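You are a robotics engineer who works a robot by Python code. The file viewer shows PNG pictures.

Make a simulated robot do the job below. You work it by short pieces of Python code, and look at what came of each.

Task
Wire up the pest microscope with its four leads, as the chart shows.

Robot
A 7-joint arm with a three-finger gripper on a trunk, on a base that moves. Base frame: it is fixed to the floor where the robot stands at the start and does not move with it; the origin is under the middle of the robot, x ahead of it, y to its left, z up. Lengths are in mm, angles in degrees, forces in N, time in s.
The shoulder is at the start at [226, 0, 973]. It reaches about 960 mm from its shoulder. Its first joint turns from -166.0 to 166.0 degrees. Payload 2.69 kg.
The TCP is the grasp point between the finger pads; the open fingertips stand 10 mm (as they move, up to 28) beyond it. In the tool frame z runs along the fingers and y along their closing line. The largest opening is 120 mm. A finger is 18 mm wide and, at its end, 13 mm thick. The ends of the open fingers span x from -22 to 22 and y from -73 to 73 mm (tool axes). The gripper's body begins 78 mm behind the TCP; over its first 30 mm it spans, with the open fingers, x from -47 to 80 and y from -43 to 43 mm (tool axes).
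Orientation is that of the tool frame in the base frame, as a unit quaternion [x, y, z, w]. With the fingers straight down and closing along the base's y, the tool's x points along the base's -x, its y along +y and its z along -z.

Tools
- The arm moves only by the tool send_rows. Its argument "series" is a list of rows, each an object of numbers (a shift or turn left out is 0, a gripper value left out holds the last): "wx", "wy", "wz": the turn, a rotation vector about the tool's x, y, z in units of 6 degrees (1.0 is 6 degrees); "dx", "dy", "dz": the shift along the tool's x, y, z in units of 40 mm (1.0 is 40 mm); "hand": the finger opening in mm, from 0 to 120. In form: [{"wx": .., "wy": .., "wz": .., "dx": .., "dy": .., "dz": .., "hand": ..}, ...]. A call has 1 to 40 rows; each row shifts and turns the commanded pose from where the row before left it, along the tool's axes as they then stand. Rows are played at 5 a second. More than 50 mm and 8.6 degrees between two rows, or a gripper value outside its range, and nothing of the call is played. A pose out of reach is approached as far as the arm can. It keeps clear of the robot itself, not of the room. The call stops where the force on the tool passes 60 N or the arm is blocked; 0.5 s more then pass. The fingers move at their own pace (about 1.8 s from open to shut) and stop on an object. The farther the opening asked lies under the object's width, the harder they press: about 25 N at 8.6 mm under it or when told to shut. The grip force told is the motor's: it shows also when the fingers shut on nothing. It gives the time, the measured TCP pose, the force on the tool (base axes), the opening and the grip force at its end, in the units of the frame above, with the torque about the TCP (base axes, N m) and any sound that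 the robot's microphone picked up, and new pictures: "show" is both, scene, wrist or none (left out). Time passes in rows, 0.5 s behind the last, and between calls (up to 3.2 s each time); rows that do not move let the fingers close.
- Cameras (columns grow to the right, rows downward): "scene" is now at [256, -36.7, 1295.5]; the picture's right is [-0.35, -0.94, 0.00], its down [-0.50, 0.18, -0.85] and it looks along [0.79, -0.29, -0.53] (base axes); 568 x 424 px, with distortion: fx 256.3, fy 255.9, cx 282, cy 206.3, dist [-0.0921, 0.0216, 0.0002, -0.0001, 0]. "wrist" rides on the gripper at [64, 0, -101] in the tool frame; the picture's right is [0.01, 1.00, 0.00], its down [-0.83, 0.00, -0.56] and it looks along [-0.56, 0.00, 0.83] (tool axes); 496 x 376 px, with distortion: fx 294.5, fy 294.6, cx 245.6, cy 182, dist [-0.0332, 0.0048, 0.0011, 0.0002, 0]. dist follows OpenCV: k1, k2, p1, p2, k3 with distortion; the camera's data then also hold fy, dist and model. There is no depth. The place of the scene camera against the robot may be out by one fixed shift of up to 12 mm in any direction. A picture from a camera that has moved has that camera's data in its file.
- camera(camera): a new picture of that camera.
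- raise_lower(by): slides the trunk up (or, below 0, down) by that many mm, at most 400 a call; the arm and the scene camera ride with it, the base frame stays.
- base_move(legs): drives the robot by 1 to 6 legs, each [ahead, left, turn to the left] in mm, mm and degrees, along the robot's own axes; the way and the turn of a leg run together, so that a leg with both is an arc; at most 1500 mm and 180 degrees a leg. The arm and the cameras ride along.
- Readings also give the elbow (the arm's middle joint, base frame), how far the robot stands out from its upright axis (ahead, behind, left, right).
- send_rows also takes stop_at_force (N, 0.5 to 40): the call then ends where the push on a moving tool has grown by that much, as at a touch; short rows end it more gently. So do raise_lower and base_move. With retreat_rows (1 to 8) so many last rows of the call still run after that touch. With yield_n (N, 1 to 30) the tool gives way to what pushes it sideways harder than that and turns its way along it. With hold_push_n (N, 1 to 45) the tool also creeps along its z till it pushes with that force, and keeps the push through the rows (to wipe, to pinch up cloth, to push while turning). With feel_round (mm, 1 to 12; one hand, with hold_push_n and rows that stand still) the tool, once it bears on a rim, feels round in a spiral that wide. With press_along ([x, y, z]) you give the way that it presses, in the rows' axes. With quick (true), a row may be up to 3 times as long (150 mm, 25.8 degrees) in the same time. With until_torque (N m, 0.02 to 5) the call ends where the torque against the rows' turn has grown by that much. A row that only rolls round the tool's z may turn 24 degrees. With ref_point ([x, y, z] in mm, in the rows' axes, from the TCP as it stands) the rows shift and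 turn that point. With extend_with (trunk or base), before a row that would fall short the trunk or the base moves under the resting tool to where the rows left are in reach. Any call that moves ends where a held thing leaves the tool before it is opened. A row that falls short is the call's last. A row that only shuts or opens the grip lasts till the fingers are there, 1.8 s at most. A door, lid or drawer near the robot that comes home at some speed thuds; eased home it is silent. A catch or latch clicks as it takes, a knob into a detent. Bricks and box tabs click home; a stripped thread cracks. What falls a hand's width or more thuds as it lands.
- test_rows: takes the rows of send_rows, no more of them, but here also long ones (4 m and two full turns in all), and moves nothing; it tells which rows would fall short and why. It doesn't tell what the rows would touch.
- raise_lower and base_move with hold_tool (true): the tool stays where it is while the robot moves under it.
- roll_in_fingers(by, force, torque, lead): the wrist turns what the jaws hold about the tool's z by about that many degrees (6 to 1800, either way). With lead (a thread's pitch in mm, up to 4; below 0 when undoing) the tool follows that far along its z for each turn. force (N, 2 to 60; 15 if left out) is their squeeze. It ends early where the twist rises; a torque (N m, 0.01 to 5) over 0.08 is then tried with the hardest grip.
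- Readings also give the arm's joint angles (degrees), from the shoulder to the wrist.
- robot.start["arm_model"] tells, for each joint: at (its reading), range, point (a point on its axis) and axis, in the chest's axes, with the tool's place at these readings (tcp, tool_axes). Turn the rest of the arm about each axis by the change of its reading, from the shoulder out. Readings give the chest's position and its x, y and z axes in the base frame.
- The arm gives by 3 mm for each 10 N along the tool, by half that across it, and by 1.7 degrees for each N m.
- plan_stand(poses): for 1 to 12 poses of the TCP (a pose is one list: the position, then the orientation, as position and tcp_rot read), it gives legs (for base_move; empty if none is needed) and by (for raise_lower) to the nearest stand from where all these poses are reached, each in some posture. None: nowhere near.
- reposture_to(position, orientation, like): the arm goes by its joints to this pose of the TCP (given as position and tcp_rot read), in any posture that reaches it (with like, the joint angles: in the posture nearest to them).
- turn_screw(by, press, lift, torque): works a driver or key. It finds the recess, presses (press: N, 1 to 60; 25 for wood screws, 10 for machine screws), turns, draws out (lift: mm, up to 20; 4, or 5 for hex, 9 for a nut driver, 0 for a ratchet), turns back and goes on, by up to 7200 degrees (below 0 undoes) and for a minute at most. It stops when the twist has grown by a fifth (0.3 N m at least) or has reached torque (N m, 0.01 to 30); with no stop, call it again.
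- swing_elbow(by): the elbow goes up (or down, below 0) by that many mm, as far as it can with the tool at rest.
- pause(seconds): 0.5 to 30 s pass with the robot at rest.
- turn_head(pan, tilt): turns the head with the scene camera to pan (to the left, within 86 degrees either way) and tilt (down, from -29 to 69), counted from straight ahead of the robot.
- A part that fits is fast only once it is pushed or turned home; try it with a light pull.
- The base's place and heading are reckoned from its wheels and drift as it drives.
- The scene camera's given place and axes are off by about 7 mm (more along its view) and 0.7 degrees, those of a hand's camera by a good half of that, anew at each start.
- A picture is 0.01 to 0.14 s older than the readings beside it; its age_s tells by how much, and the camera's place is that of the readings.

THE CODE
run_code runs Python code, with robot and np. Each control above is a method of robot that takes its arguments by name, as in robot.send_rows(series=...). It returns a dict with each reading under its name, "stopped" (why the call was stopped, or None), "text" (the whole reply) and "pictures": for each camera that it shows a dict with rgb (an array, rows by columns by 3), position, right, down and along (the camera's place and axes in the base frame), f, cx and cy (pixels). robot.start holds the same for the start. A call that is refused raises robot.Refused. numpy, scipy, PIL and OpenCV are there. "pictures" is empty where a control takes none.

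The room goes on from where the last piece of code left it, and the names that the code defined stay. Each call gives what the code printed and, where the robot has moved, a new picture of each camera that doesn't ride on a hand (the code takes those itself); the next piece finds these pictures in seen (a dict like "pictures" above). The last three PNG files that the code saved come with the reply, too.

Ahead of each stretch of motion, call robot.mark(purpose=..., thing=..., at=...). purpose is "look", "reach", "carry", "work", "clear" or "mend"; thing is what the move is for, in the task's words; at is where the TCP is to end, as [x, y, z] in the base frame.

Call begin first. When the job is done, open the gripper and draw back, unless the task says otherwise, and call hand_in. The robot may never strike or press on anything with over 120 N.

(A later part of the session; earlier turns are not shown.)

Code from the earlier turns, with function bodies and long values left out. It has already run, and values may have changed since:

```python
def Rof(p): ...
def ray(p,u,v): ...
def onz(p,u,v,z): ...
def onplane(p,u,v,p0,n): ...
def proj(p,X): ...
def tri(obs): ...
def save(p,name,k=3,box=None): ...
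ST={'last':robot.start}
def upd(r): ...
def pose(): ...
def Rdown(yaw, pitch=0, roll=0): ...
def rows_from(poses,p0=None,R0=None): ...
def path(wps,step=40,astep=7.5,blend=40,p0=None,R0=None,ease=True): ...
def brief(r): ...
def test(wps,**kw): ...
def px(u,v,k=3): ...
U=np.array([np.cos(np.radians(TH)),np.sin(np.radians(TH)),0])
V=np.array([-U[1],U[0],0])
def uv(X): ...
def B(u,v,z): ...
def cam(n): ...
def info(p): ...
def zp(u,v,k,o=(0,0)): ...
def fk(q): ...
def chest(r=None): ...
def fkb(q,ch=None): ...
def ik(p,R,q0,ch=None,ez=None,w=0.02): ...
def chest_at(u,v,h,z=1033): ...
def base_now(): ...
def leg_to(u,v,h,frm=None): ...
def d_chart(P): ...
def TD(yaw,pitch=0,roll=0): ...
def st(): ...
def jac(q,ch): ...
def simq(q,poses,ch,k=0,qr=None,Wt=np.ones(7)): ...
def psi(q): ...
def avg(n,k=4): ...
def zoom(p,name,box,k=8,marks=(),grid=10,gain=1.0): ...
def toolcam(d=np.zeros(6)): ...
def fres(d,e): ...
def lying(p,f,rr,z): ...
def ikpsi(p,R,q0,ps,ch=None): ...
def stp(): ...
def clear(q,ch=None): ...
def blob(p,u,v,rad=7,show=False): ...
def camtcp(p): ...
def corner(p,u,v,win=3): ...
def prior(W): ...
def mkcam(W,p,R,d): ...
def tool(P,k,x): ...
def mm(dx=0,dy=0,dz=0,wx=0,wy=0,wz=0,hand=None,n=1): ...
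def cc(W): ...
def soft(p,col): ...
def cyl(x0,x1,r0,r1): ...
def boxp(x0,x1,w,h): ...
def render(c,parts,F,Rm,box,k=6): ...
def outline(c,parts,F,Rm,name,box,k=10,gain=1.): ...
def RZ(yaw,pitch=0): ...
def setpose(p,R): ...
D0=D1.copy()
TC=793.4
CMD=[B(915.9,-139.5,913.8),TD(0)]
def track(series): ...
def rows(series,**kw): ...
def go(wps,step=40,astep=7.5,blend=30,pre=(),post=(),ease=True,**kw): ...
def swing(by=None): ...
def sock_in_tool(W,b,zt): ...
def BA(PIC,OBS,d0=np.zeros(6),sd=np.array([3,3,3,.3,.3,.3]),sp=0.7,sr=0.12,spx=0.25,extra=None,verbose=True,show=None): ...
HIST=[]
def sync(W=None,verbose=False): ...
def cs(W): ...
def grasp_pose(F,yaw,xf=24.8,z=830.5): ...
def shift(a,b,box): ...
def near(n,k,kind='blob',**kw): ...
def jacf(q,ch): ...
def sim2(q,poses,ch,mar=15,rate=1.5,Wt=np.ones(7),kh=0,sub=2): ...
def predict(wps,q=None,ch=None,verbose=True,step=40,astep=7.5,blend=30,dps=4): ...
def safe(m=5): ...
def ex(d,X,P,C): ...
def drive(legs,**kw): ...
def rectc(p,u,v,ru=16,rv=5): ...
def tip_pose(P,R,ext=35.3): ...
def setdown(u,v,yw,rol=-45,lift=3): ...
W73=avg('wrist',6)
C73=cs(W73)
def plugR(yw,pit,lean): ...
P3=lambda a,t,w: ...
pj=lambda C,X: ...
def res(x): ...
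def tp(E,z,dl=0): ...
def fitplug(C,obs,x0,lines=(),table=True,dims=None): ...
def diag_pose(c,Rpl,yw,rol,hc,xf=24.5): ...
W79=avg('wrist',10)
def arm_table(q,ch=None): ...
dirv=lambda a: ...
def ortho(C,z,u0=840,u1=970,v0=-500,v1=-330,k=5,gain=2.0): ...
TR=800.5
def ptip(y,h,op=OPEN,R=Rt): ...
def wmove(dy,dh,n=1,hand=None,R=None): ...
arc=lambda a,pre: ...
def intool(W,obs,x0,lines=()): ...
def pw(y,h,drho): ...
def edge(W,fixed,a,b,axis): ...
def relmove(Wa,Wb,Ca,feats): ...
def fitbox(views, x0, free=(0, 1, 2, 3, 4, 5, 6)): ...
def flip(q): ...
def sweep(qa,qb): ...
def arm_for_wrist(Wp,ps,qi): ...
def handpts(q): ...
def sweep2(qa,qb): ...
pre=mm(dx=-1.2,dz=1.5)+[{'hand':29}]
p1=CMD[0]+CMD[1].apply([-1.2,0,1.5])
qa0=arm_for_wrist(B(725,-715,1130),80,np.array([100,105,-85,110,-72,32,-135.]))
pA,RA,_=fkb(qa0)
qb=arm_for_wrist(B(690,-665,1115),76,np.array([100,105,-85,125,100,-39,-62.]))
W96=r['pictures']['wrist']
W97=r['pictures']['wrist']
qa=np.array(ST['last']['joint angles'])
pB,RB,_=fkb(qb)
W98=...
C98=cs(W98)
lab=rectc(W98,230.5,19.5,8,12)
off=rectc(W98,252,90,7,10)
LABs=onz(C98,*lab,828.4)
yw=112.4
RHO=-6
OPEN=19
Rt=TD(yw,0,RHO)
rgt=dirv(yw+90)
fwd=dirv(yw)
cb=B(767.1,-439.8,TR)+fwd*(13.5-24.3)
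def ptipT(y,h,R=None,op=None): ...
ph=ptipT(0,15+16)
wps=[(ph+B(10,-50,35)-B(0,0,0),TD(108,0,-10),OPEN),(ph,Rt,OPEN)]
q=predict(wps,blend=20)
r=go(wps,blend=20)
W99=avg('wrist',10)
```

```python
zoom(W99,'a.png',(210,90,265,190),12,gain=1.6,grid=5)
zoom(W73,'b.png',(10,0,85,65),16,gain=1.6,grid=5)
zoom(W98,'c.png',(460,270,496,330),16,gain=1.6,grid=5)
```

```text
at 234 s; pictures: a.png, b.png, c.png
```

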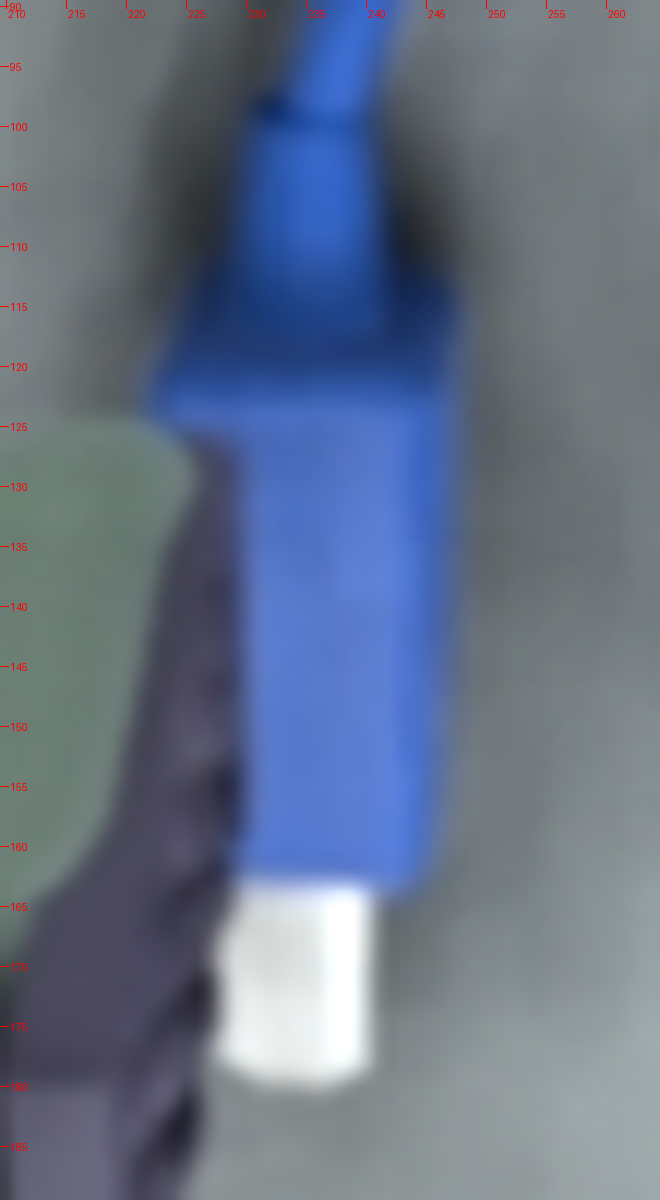

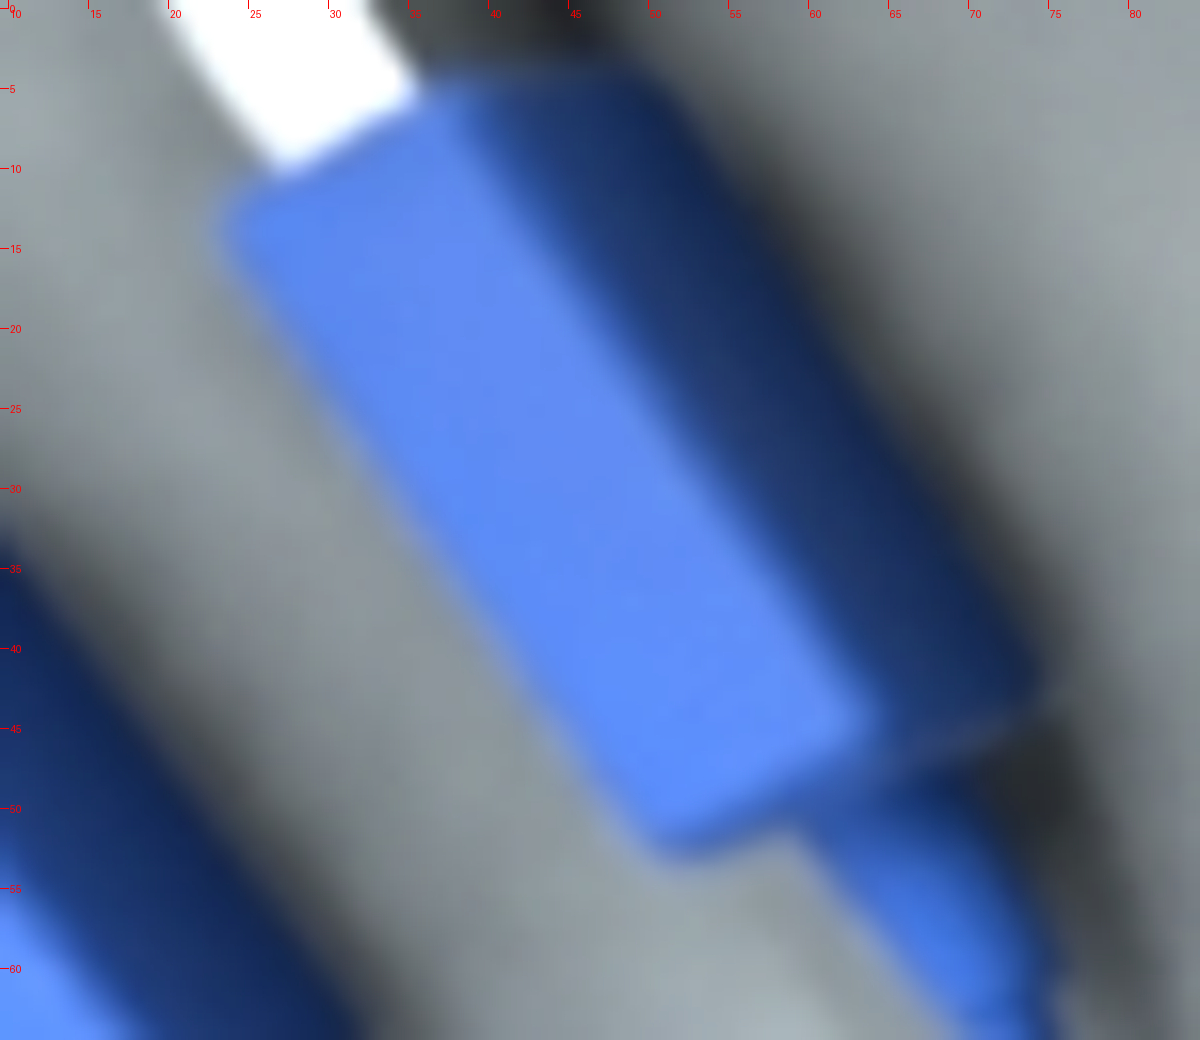

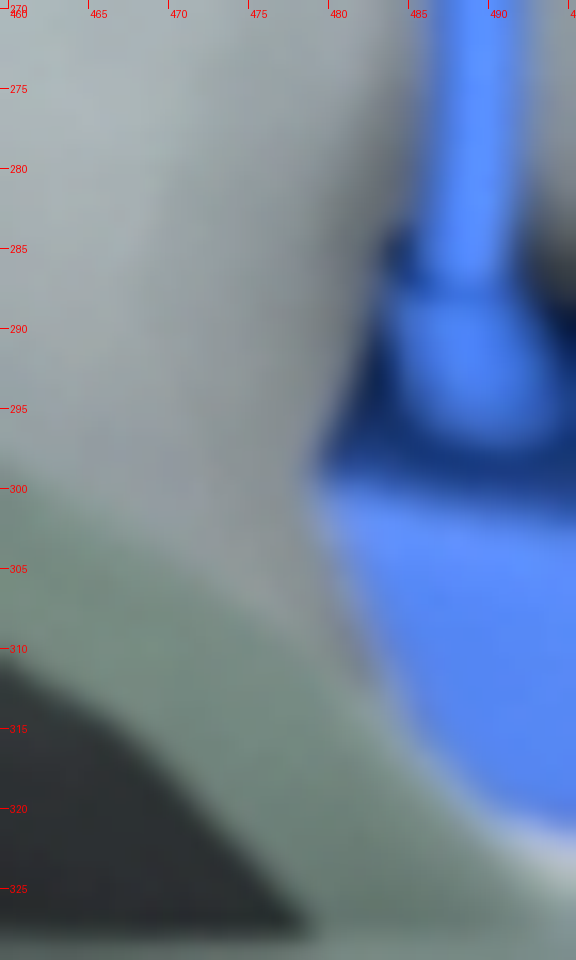

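```python
C99=cs(W99)
b1=[((1,1,1),(22.3,13)),((1,-1,1),(37.7,4.0)),((-1,-1,1),(65.7,46)),((-1,1,1),(51,54.8)),((1,-1,-1),(50.3,3.2)),((-1,-1,-1),(76.3,42.3))]
b99=[((-1,-1,1),(221.3,122.3)),((-1,1,1),(247.8,122.3)),((1,1,1),(245,164)),((-1,1,-1),(248.3,111))]
x1,pf=fitbox([(C99,b99)],[767,-440,112,27,13.5,16,0],free=range(6))
x1j,pf=fitbox([(C73,b1),(C99,b99)],x1,free=range(6))
x1k,pf=fitbox([(C73,b1)],x1,free=range(6))
for z in (806,807,808):
    a=onz(C99,227.5,178,z);b=onz(C99,240.4,178,z);e=onz(C99,234,180.3,z);f=onz(C99,234,163.5,TC+x1[5]);print(np.linalg.norm(a-b).round(1),((e-f)@fwd).round(1))
print('boot axis', [uv(x) if np.size(x)==3 else np.round(x,1) for x in tri([(C99,235.2,98.3),(C73,72.8,62),])])
C79=mkcam(W79,B(891.39,-440.73,833.05),TD(-54.7,0,-10),D0)
print([uv(x) if np.size(x)==3 else np.round(x,1) for x in tri([(C99,247.8,122.3),(C73,51,54.8),(C79,2,8)])])
print([uv(x) if np.size(x)==3 else np.round(x,1) for x in tri([(C99,221.3,122.3),(C73,65.7,46),(C79,30,17)])])
print(uv(onz(C79,54,13,TC)))
```

```text
[ 768.4 -442.6  111.5   25.7   13.7   17.8    0. ] [ 0.  -0.8 -1.4  0.6  0.5  0.   1.1  0.3]
[ 767.3 -440.2  112.9   27.7   13.3   14.6    0. ] [ 0.3  1.   0.3  0.3  1.3  0.5  1.1  0.1  0.3  0.1  0.9  0.9  1.1 -0.1 -1.5  0.7  1.5  2.3  0.4  2.5]
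[ 767.1 -439.9  112.1   27.4   13.2   14.9    0. ] [-0.2  0.3 -0.1  0.   0.2  0.1 -0.  -0.6  0.1 -0.2  0.   0.4]
8.2 15.3
8.2 14.7
8.1 14.0
boot axis [array([ 776.59, -462.61,  800.91]), array([1., 1.])]
[array([ 765.58, -455.97,  809.08]), array([0.58, 1.14, 1.31])]
[array([ 778.91, -450.48,  810.73]), array([0.6 , 1.16, 1.17])]
[ 775.51 -451.94  793.4 ]
at 234 s; pictures: none, as the robot has not moved
```

```python
zt=TC+16; corr=-7*CMD[1].apply([0,0,1]); corr[2]=0
rl,rr_,fr=[onz(C99,*p_,zt)+corr for p_ in [(221.3,122.3),(247.8,122.3),(245,164)]]
print(uv(rl),uv(rr_),uv(fr),np.linalg.norm(rl-rr_),np.linalg.norm(fr-rr_))
yw=112.0; Rt=TD(yw,0,RHO); rgt=dirv(yw+90); fwd=dirv(yw); OPEN=19.3
mid=(rl+rr_)/2; cb=mid+fwd*((fr-mid)@fwd-24.3); cb[2]=TR
pt=ptipT(-0.4,16+2.5); print(uv(pt),CMD[1].inv().apply(pt-CMD[0]))
robot.mark(purpose='work',thing='blue lead, far plug (roll it flat and grip)',at=[float(x) for x in ptipT(-19,8.5)])
wps=[(pt,Rt,None)]; predict(wps); assert safe(10)
ser=rows_from(path(wps,7,7.5,0,CMD[0],CMD[1],False),CMD[0],CMD[1])
d=Rt.inv().apply([0,0,-7])
r=rows(ser+mm(*d,n=8),stop_at_force=2)
print('edge height',(CMD[0]+CMD[1].apply([0,-9.75,28.3]))[2]-TR)
W100=avg('wrist',8); zoom(W100,'a.png',(205,110,305,220),9,gain=1.5)
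```

```text
[ 778.7 -451.   809.4] [ 765.4  -457.18  809.4 ] [ 756.72 -432.22  809.4 ] 14.669721867187267 26.419032716374748
[ 760.05 -457.09  846.13] [ 2.76  1.22 13.18]
end [ 91. 107. -87. 138. 101. -74. -65.] psi 75 min {'up': 256, 'fore': 68, 'wr': 19, 'cam': 155, 'lim': 9, 'err': 0, 'worst': 68}
stopped: stopped in row 9: the force on the tool changed by as much as was asked; the commanded pose now lies on the row's line, as far along as the tool got | clock: 236.0 | position: [613.7, -638.1, 843.2] | tcp_rot: [0.747, -0.663, 0.035, -0.039] | force: [-0.5, 0.4, 0.5] | moment: [0.0, 0.01, -0.03] | grip_width: 19.3 | gripper_force: 0.2 | joint angles: [90.4, 105.4, -86.7, 138.5, 100.1, -75.3, -63.9] | elbow: [269.8, -802.6, 1127.5]
  > joints allow a turn about the tool's z of: [80.0, -110.0]
uvz [ 759.39 -455.12  843.2 ] yaw 112.0 pitch -0.0 elbow [ 470.57 -703.94 1127.5 ] {'up': 256, 'fore': 67, 'wr': 18, 'cam': 154} chest z 1030.6
psi 76.6
CMD reset
cmd [ 759.39 -455.12  843.2 ] diff [0. 0. 0.] [0. 0. 0.]
edge height 15.575633694683006
at 236 s; pictures: scene, a.png
```

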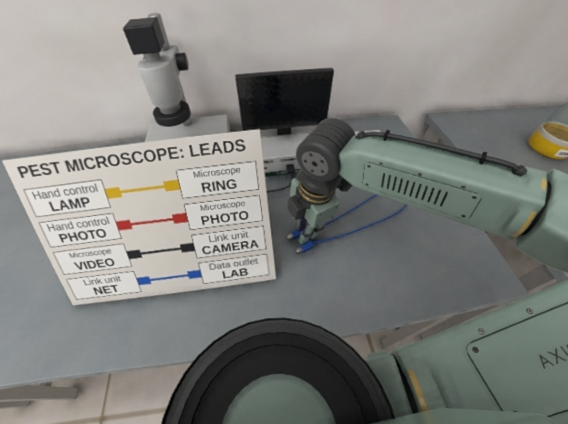

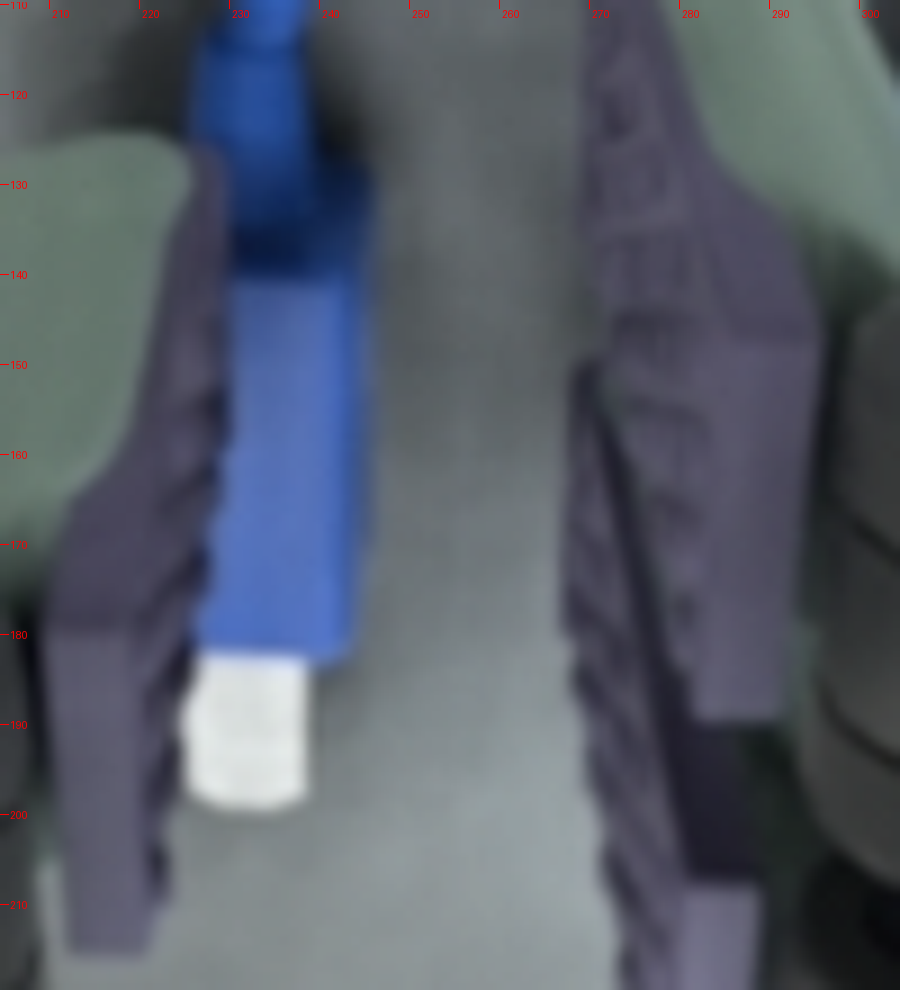

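```python
r0=17.1
arc=lambda a,pre:np.array([(r0-pre)*np.sin(np.radians(a)),(r0-pre)*np.cos(np.radians(a))])
pts=[arc(-22.4,0),arc(-22.4,1.2),arc(-10,1.2),arc(3,1.2),arc(16,1.4),arc(29,1.7)]
ser=[]
for i,(a,b) in enumerate(zip(pts,pts[1:])):
    row=wmove(-(b-a)[0],(b-a)[1])[0]
    if i==2: row['dy']+=1.85/40
    if i==3: row['hand']=23.0
    ser.append(row)
r=rows(ser+[{},{}]); Pnow=pts[-1]; OPEN=23
W101=avg('wrist',8); zoom(W101,'a.png',(205,110,305,220),9,gain=1.5); print(Pnow)
```

```text
stopped: None | clock: 237.4 | position: [626.3, -639.5, 840.6] | tcp_rot: [0.747, -0.663, 0.035, -0.04] | force: [0.6, -0.1, 1.3] | moment: [0.0, -0.03, -0.02] | grip_width: 23.2 | gripper_force: 0.6 | joint angles: [88.3, 105.1, -87.4, 136.9, 99.6, -75.3, -63.4] | elbow: [285.6, -808.4, 1124.0]
  > mean force: [1.36, -0.9, 2.27]
  > joints allow a turn about the tool's z of: [90.0, -110.0]
uvz [ 771.91 -453.17  840.6 ] yaw 112.0 pitch 0.0 elbow [ 487.34 -705.4  1124.  ] {'up': 256, 'fore': 58, 'wr': 16, 'cam': 154} chest z 1030.7
psi 76.8
cmd [ 770.65 -450.57  840.67] diff [ 1.27 -2.6  -0.07] [ 0.09 -0.08  0.  ]
[ 7.47 13.47]
at 237 s; pictures: scene, a.png
```

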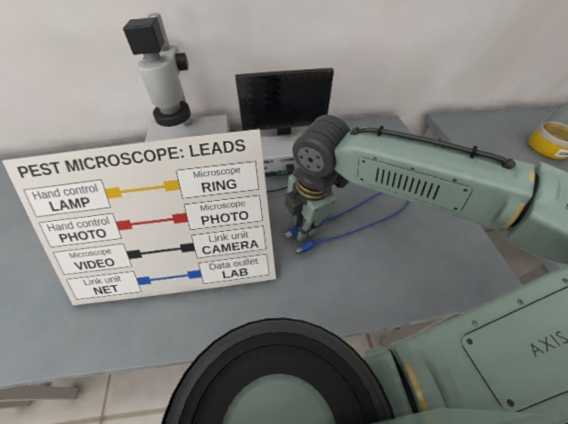

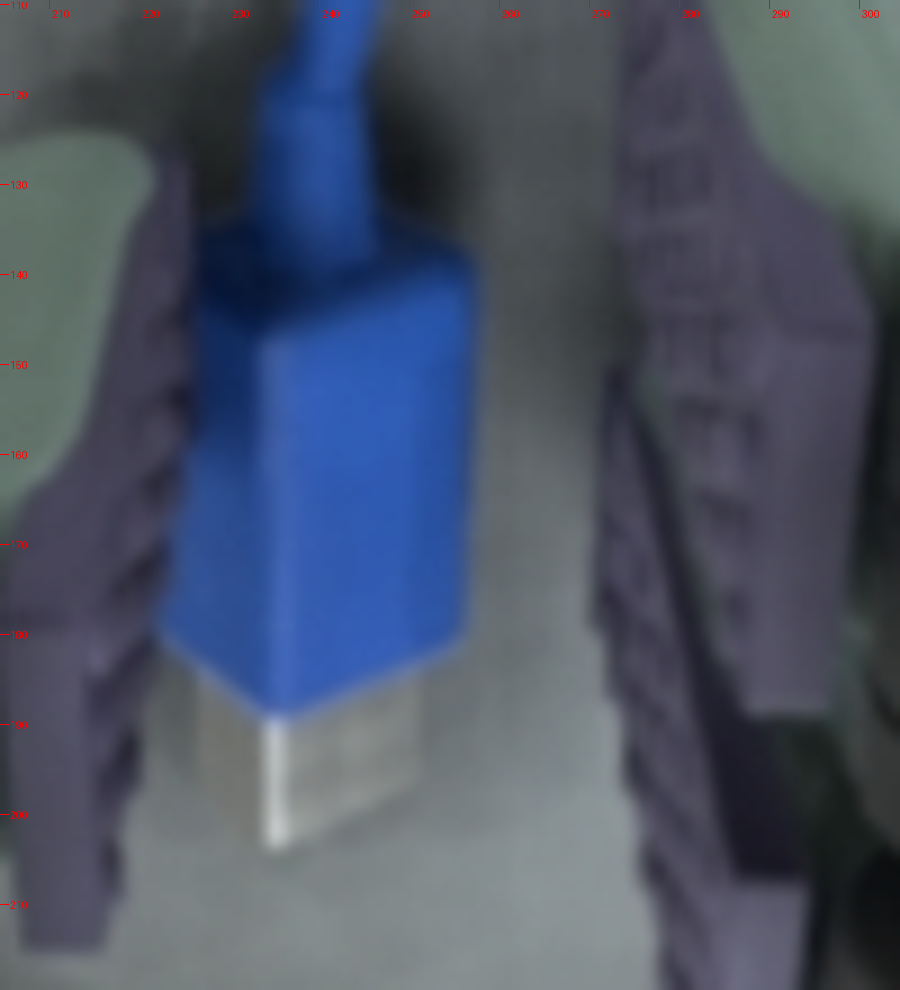

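```python
La,Wd,Tk=26.6,15.8,13.9
allc=np.array([P3(a,t,w) for a in(-1,1) for t in(-1,1) for w in(-1,1)])
o101=[(P3(-1,1,1),(234.3,146.7)),(P3(-1,1,-1),(258,138.3)),(P3(1,1,-1),(256.3,181)),(P3(1,1,1),(235,190)),(P3(1,-1,1),(221,179.5))]
c_,R_,xs=intool(W101,o101,[777,-437,804,112,0,47])
C101=cs(W101)
zoom(W101,'a.png',(205,110,305,220),9,gain=1.5,marks=[tuple(pj(C101,c_+R_.apply(p))) for p in allc]+[tuple(pj(C101,c_+R_.apply([13.3+a,t*4.1,w*6.3]))) for a in (14,) for t in(-1,1) for w in(-1,1)])
```

```text
[ 774.7 -433.2  798.3  111.8    1.3   45.5] [ 0.  -0.2 -0.   0.4  0.3 -0.3 -0.   0.  -0.2  0.1]
[-13.3   -6.95  -7.9 ] [-1.6 -3.8 53.8]
[-13.3   -6.95   7.9 ] [ -1.3 -16.2  44. ]
[-13.3    6.95  -7.9 ] [-1.4  4.8 43. ]
[-13.3    6.95   7.9 ] [-1.1 -7.5 33.1]
[13.3  -6.95 -7.9 ] [-28.2  -4.   53.2]
[13.3  -6.95  7.9 ] [-27.9 -16.3  43.4]
[13.3   6.95 -7.9 ] [-28.    4.7  42.3]
[13.3   6.95  7.9 ] [-27.7  -7.7  32.5]
at 237 s; pictures: a.png
```

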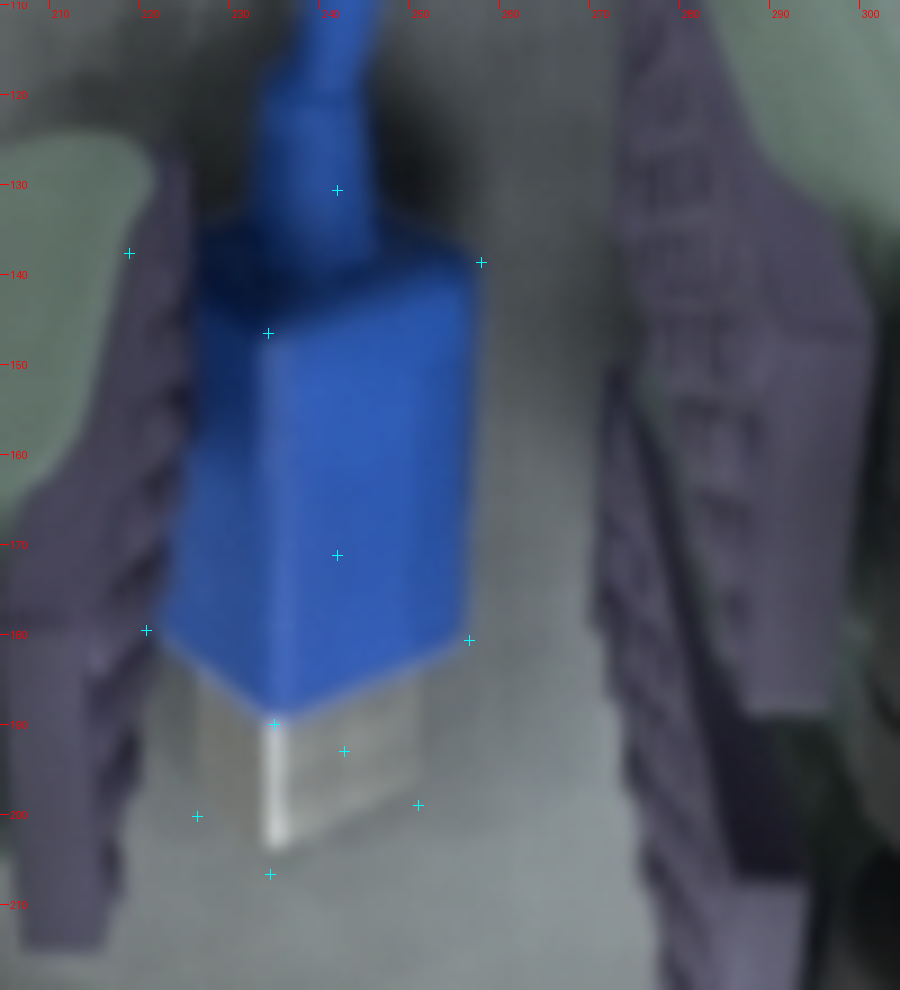

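```python
pts=[Pnow,np.array([9.4,12.0]),np.array([11.0,10.2]),np.array([12.2,8.2])]
ser=sum([wmove(-(b-a)[0],(b-a)[1]) for a,b in zip(pts,pts[1:])],[])
r=rows(ser+[{}]); Pnow=pts[-1]
W102=avg('wrist',8); zoom(W102,'a.png',(205,110,305,220),9,gain=1.5)
```

```text
stopped: None | clock: 238.3 | position: [631.4, -637.7, 833.9] | tcp_rot: [0.747, -0.663, 0.034, -0.04] | force: [-0.8, -0.2, -0.2] | moment: [0.03, 0.01, 0.01] | grip_width: 22.7 | gripper_force: 0.2 | joint angles: [87.0, 104.7, -88.6, 136.3, 98.6, -75.0, -62.8] | elbow: [290.3, -807.8, 1123.2]
  > joints allow a turn about the tool's z of: [100.0, -110.0]
uvz [ 776.36 -450.1   833.9 ] yaw 112.0 pitch 0.1 elbow [ 491.71 -703.59 1123.2 ] {'up': 256, 'fore': 51, 'wr': 14, 'cam': 154} chest z 1030.7
psi 76.8
cmd [ 775.03 -448.79  835.4 ] diff [ 1.33 -1.3  -1.5 ] [0.16 0.01 0.01]
at 238 s; pictures: scene, a.png
```

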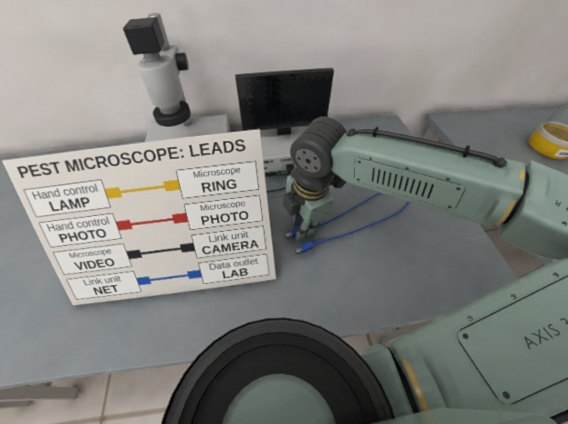

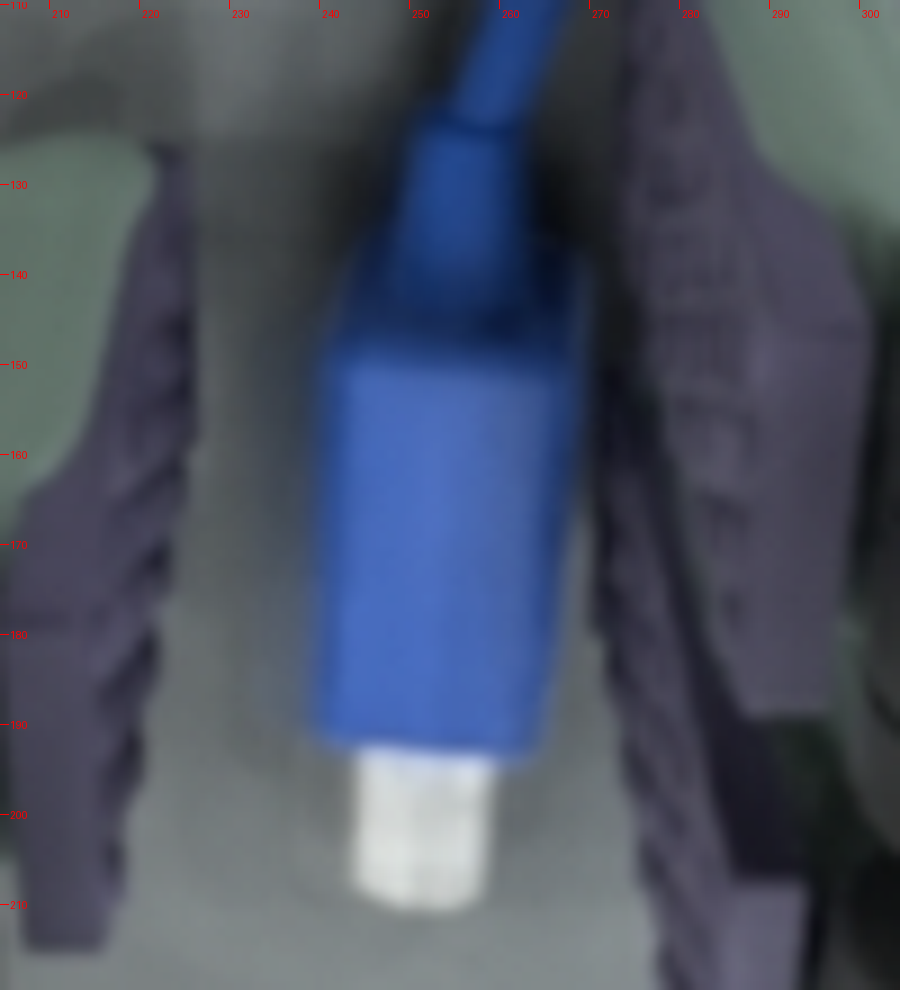

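```python
sync(W102); C102=cs(W102); corr=-7*CMD[1].apply([0,0,1]); corr[2]=0
zt=TC+15.8
rl,rr_,fr,fl=[onz(C102,*p_,zt)+corr for p_ in [(240.3,148.7),(268.7,149.7),(264.7,194.3),(239,192.8)]]
d=(fr+fl-rl-rr_); yw=np.degrees(np.arctan2(d@V,d@U)); print(uv(rl),uv(rr_),uv(fr),uv(fl),yw,np.linalg.norm(rl-rr_),np.linalg.norm(d)/2)
rgt=dirv(yw+90); fwd=dirv(yw); OPEN=19.5
cb=(fr+fl)/2-fwd*24.3; cb[2]=TR
for r_s,r_e in [(-20,-20),(-12,-21),(-8,-21)]:
    wps=[(CMD[0]+[0,0,12],CMD[1],23),(ptipT(-0.4,18.5,TD(yw,0,r_s)),TD(yw,0,r_s),OPEN),(ptipT(-17,12,TD(yw,0,r_e)),TD(yw,0,r_e),OPEN)]
    Q=sim2(np.array(ST['last']['joint angles']),path(wps,10,7.5,3,*fkb(np.array(ST['last']['joint angles']))[:2]),chest()); print(r_s,r_e,Q[:,3].round(),Q[-1].round())
    rr0=rows_from(path(wps,10,7.5,3,CMD[0],CMD[1]),CMD[0],CMD[1]); print(robot.test_rows(series=rr0)['text'][:300])
```

```text
sync [ 0.36 -1.09 -0.86] [-0.02  0.02  0.  ] -> [ 775.39 -449.89  834.54]
[ 781.77 -448.77  809.2 ] [ 769.17 -454.1   809.2 ] [ 760.13 -429.27  809.2 ] [ 772.78 -424.09  809.2 ] 110.00736804061147 13.67630009734139 26.34545647194803
-20 -20 [136. 138. 143. 146. 145. 144.] [ 98.  98. -87. 144.  87. -68. -61.]
every row is in reach
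-12 -21 [136. 137. 140. 142. 144. 145.] [ 98. 100. -88. 145.  87. -64. -61.]
every row is in reach
-8 -21 [136. 136. 138. 141. 144. 145.] [ 98. 101. -88. 145.  88. -63. -61.]
every row is in reach
at 238 s; pictures: scene
```

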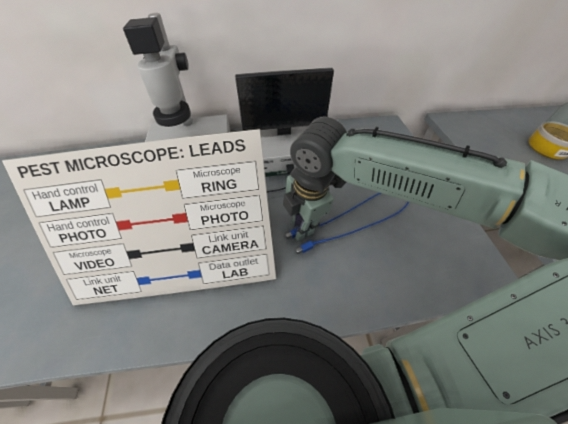

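```python
RHO=-18; OPEN=19.3; Rt=TD(yw,0,RHO)
robot.mark(purpose='mend',thing='blue lead, far plug (roll it flat and grip)',at=[float(x) for x in ptipT(-17,12)])
pt=ptipT(-0.2,15.8+2.2)
wps=[(CMD[0]+[0,0,9]+rgt*2,CMD[1],None),(pt+[0,0,4]+rgt*(-7),TD(yw,0,-12),OPEN),(pt,Rt,OPEN)]
print([uv(w[0]+w[1].apply([0,-9.75,28.3])-cb)@np.array([(rgt@U),(rgt@V),0]) for w in wps],[(w[0]+w[1].apply([0,-9.75,28.3]))[2]-TR for w in wps],[(w[0]+w[1].apply([0,9.75,28.3]))[2]-TR for w in wps],[(w[0]+w[1].apply([0,9.75,28.3])-cb)@rgt for w in wps])
predict(wps,blend=2,step=9); assert min(ST['pred'][k] for k in('worst','wr','cam'))>10
r=go(wps,blend=2,step=9,astep=4)
W103=avg('wrist',6); sync(W103); zoom(W103,'a.png',(205,110,305,220),9,gain=1.5)
```

```text
[np.float64(-11.0982251671445), np.float64(-4.602857982608374), np.float64(-0.19999999999996448)] [np.float64(15.909968224788031), np.float64(20.24754560070346), np.float64(18.0)] [np.float64(13.878420371837478), np.float64(16.1932676297572), np.float64(11.97416860968849)] [np.float64(8.283830199085743), np.float64(14.471020231700818), np.float64(18.345602067755603)]
end [100. 102. -86. 145.  92. -66. -62.] psi 79 min {'up': 256, 'fore': 53, 'wr': 14, 'cam': 153, 'lim': 2, 'err': 0, 'worst': 53}
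stopped: None | clock: 240.0 | position: [613.8, -639.2, 844.3] | tcp_rot: [0.727, -0.668, 0.107, -0.115] | force: [0.9, 0.0, -0.4] | moment: [0.03, -0.03, 0.0] | grip_width: 18.7 | gripper_force: 0.1 | joint angles: [99.5, 100.9, -85.0, 145.2, 91.8, -67.8, -62.1] | elbow: [214.0, -797.4, 1098.4]
  > joints allow a turn about the tool's z of: [230.0, -110.0]
uvz [ 759.77 -456.15  844.3 ] yaw 110.0 pitch -0.1 elbow [ 415.35 -713.53 1098.4 ] {'up': 254, 'fore': 102, 'wr': 24, 'cam': 161} chest z 1028.0
psi 81.0
cmd [ 758.03 -455.61  842.4 ] diff [ 1.75 -0.54  1.9 ] [-0.1  -0.09  0.  ]
sync [ 0.22 -0.35  0.63] [-0.03 -0.02 -0.  ] -> [ 758.24 -455.96  843.03]
at 240 s; pictures: scene, a.png
```

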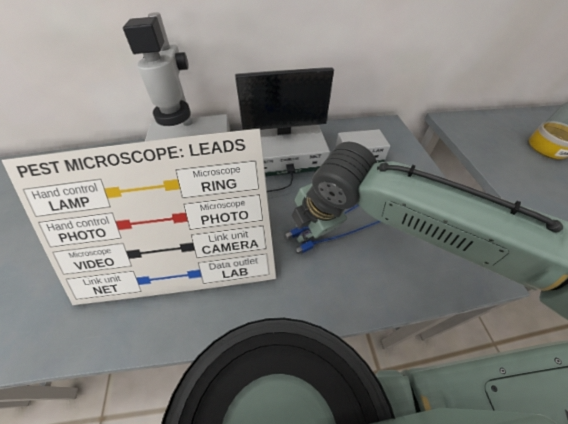

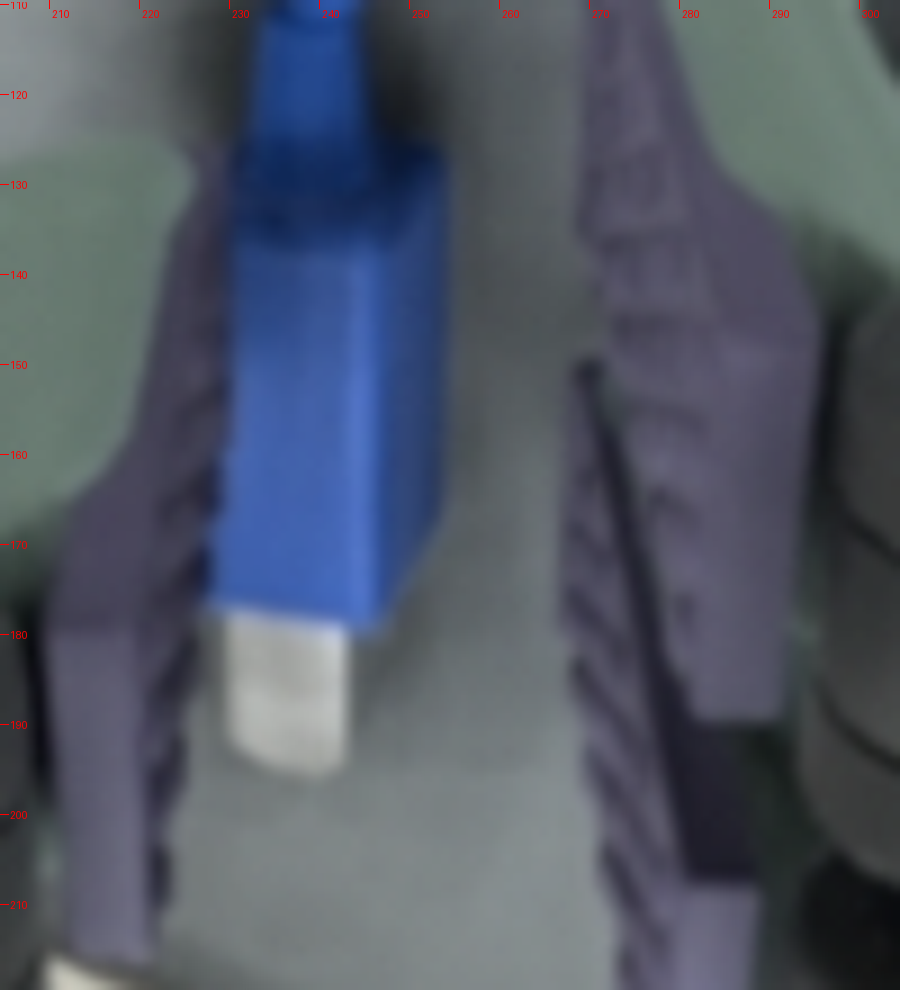

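```python
r=rows(wmove(0,-8,n=10),stop_at_force=2)
eh=(CMD[0]+CMD[1].apply([0,-9.5,28.3]))[2]-TR; print('edge height',eh)
if r['stopped'] and 13.5<eh<17.5:
    pts=[arc(-22.4,0),arc(-22.4,1.2),arc(-9,1.2),arc(4,1.2),arc(17,1.4),arc(28,1.7),arc(37,1.9)]
    ser=sum([wmove(-(b-a)[0],(b-a)[1]) for a,b in zip(pts,pts[1:])],[])
    r=rows(ser+[{}]); Pnow=pts[-1]; print(Pnow)
W104=avg('wrist',8); zoom(W104,'a.png',(205,110,305,220),9,gain=1.5)
```

```text
stopped: stopped in row 6: the force on the tool changed by as much as was asked; the commanded pose now lies on the row's line, as far along as the tool got | clock: 241.7 | position: [613.2, -639.5, 838.8] | tcp_rot: [0.726, -0.669, 0.106, -0.115] | force: [0.5, 0.2, -0.6] | moment: [-0.01, 0.01, 0.01] | grip_width: 18.7 | gripper_force: 0.0 | joint angles: [99.4, 100.6, -85.9, 145.3, 90.9, -67.6, -62.0] | elbow: [214.5, -795.4, 1097.5]
  > joints allow a turn about the tool's z of: [230.0, -110.0]
uvz [ 759.27 -456.6   838.8 ] yaw 109.9 pitch -0.0 elbow [ 415.31 -711.47 1097.5 ] {'up': 254, 'fore': 100, 'wr': 24, 'cam': 161} chest z 1028.0
psi 81.0
CMD reset
cmd [ 759.27 -456.6   838.8 ] diff [0. 0. 0.] [0. 0. 0.]
edge height 14.322067104528287
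stopped: None | clock: 243.2 | position: [628.2, -637.1, 835.7] | tcp_rot: [0.726, -0.669, 0.106, -0.115] | force: [0.0, -0.6, -0.2] | moment: [-0.01, 0.0, -0.02] | grip_width: 18.7 | gripper_force: 0.3 | joint angles: [96.2, 100.3, -87.2, 143.4, 89.6, -67.5, -60.6] | elbow: [234.0, -802.3, 1095.3]
  > joints allow a turn about the tool's z of: [230.0, -110.0]
uvz [ 773.12 -450.35  835.7 ] yaw 109.9 pitch -0.0 elbow [ 435.94 -713.02 1095.3 ] {'up': 254, 'fore': 87, 'wr': 21, 'cam': 159} chest z 1027.9
psi 81.0
cmd [ 773.99 -451.24  835.13] diff [-0.87  0.89  0.57] [ 0. -0.  0.]
[ 9.15 12.14]
at 243 s; pictures: scene, a.png
```

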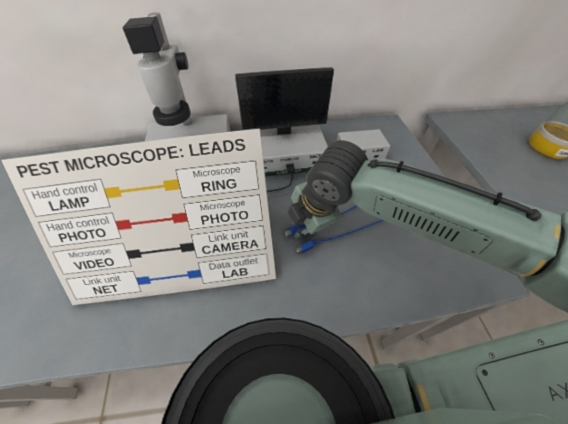

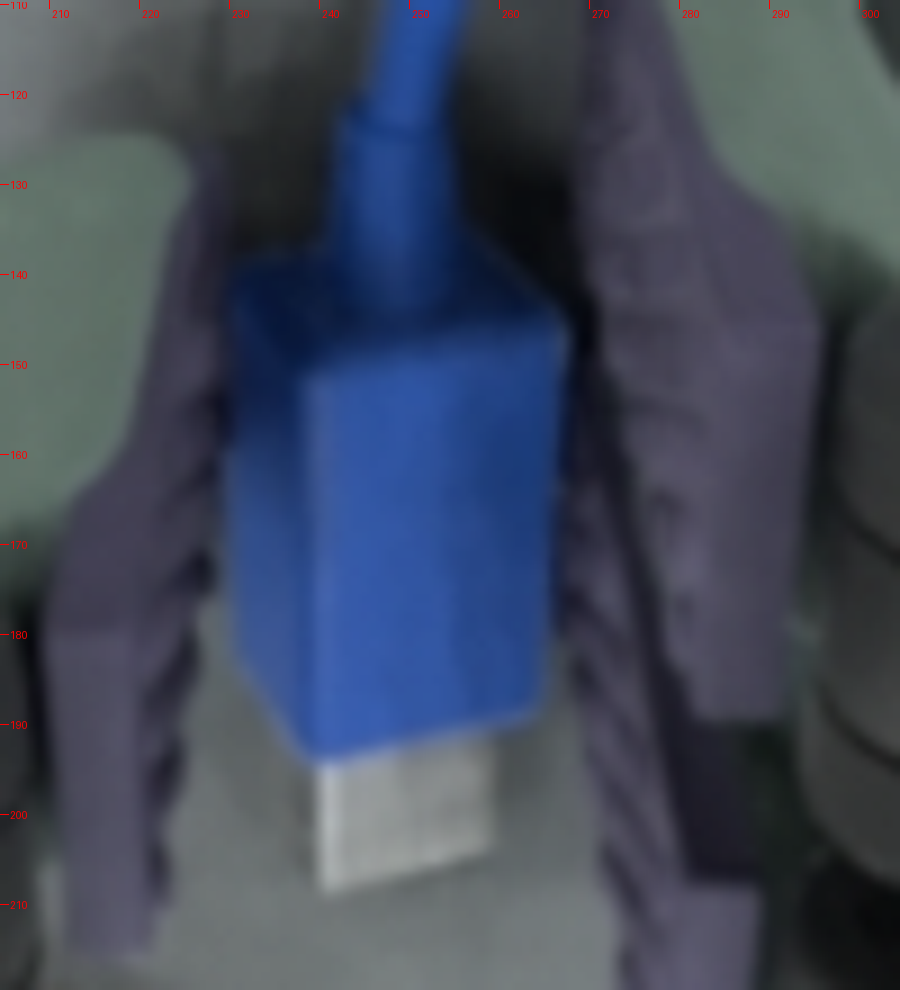

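```python
La,Wd,Tk=25.8,15.3,13.4
allc=np.array([P3(a,t,w) for a in(-1,1) for t in(-1,1) for w in(-1,1)])
o104=[(P3(-1,1,1),(238.7,150.7)),(P3(-1,1,-1),(267.7,145.3)),(P3(1,1,-1),(264.3,189)),(P3(1,1,1),(238.7,195)),(P3(1,-1,1),(230.5,182.5)),(P3(-1,-1,1),(229.5,139))]
c_,R_,xs=intool(W104,o104,[780,-437,804,110,0,50])
```

```text
[ 780.2 -436.4  804.1  109.6    1.7   50. ] [ 0.  -0.4 -0.1  0.3  0.7  0.1 -0.1 -0.2 -0.5 -0.4 -0.1  0.5]
[-12.9   -6.7   -7.65] [ 0.8  4.1 42.3]
[-12.9   -6.7    7.65] [  1.1 -10.1  36.6]
[-12.9    6.7   -7.65] [ 1.   9.1 29.9]
[-12.9    6.7    7.65] [ 1.4 -5.1 24.2]
[12.9  -6.7  -7.65] [-25.    3.7  41.6]
[12.9  -6.7   7.65] [-24.7 -10.5  35.9]
[12.9   6.7  -7.65] [-24.8   8.7  29.2]
[12.9   6.7   7.65] [-24.4  -5.5  23.5]
at 243 s; pictures: none, as the robot has not moved
```

```python
r=rows([{'hand':0},{}])
W105=avg('wrist',8); zoom(W105,'a.png',(205,110,305,220),9,gain=1.5)
```

```text
stopped: None | clock: 244.6 | position: [628.6, -638.2, 835.5] | tcp_rot: [0.727, -0.669, 0.107, -0.116] | force: [0.8, 0.0, 3.0] | moment: [0.02, -0.03, 0.01] | grip_width: 17.5 | gripper_force: 20.5 | joint angles: [96.2, 100.3, -87.1, 143.4, 89.7, -67.5, -60.6] | elbow: [234.0, -802.3, 1095.3]
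  > mean force: [0.78, 0.17, 1.29]
  > joints allow a turn about the tool's z of: [230.0, -110.0]
uvz [ 773.79 -451.31  835.5 ] yaw 109.9 pitch -0.0 elbow [ 435.94 -713.02 1095.3 ] {'up': 254, 'fore': 87, 'wr': 21, 'cam': 159} chest z 1028.0
psi 81.1
cmd [ 773.99 -451.24  835.13] diff [-0.2  -0.07  0.37] [-0.01 -0.15  0.08]
at 245 s; pictures: scene, a.png
```

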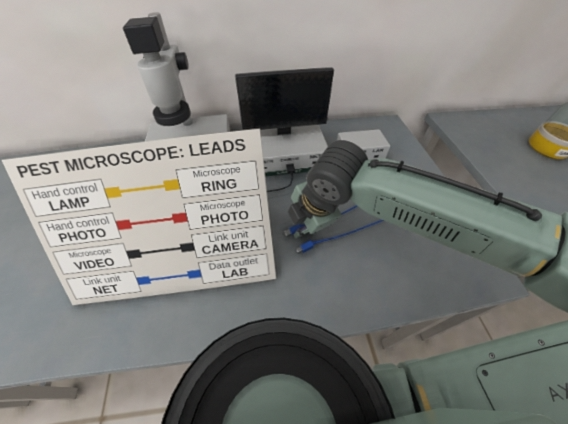

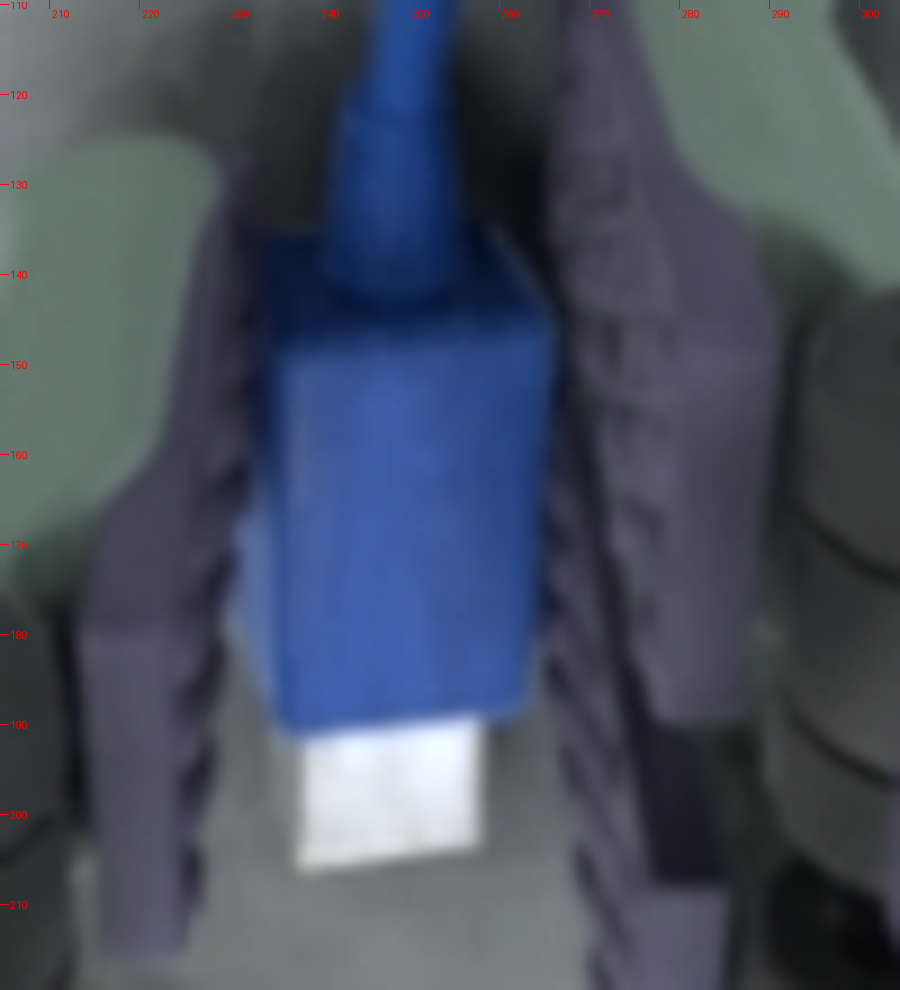

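```python
W106=avg('wrist',8); zoom(W106,'a.png',(215,115,285,215),11,gain=1.5,grid=5)
o106=[(P3(-1,1,1),(235,148.7)),(P3(-1,1,-1),(266,145.7)),(P3(1,1,-1),(263.3,188.8)),(P3(1,1,1),(235,192.3)),(P3(1,-1,1),(229.5,178.5)),(P3(-1,-1,-1),(258.5,133.5))]
c_,R_,xs=intool(W106,o106,xs)
```

```text
[ 780.9 -438.4  805.8  108.3   -0.9   57.9] [ 0.  -0.   0.1 -0.1 -0.2 -0.  -0.1  0.2  0.2 -0.2 -0.1  0.1]
[-12.9   -6.7   -7.65] [ 3.2  4.8 39.3]
[-12.9   -6.7    7.65] [  3.4 -10.   35.6]
[-12.9    6.7   -7.65] [ 2.9  8.  26.3]
[-12.9    6.7    7.65] [ 3.1 -6.8 22.6]
[12.9  -6.7  -7.65] [-22.6   4.3  39.9]
[12.9  -6.7   7.65] [-22.3 -10.6  36.2]
[12.9   6.7  -7.65] [-22.9   7.5  26.9]
[12.9   6.7   7.65] [-22.7  -7.3  23.2]
at 245 s; pictures: a.png
```

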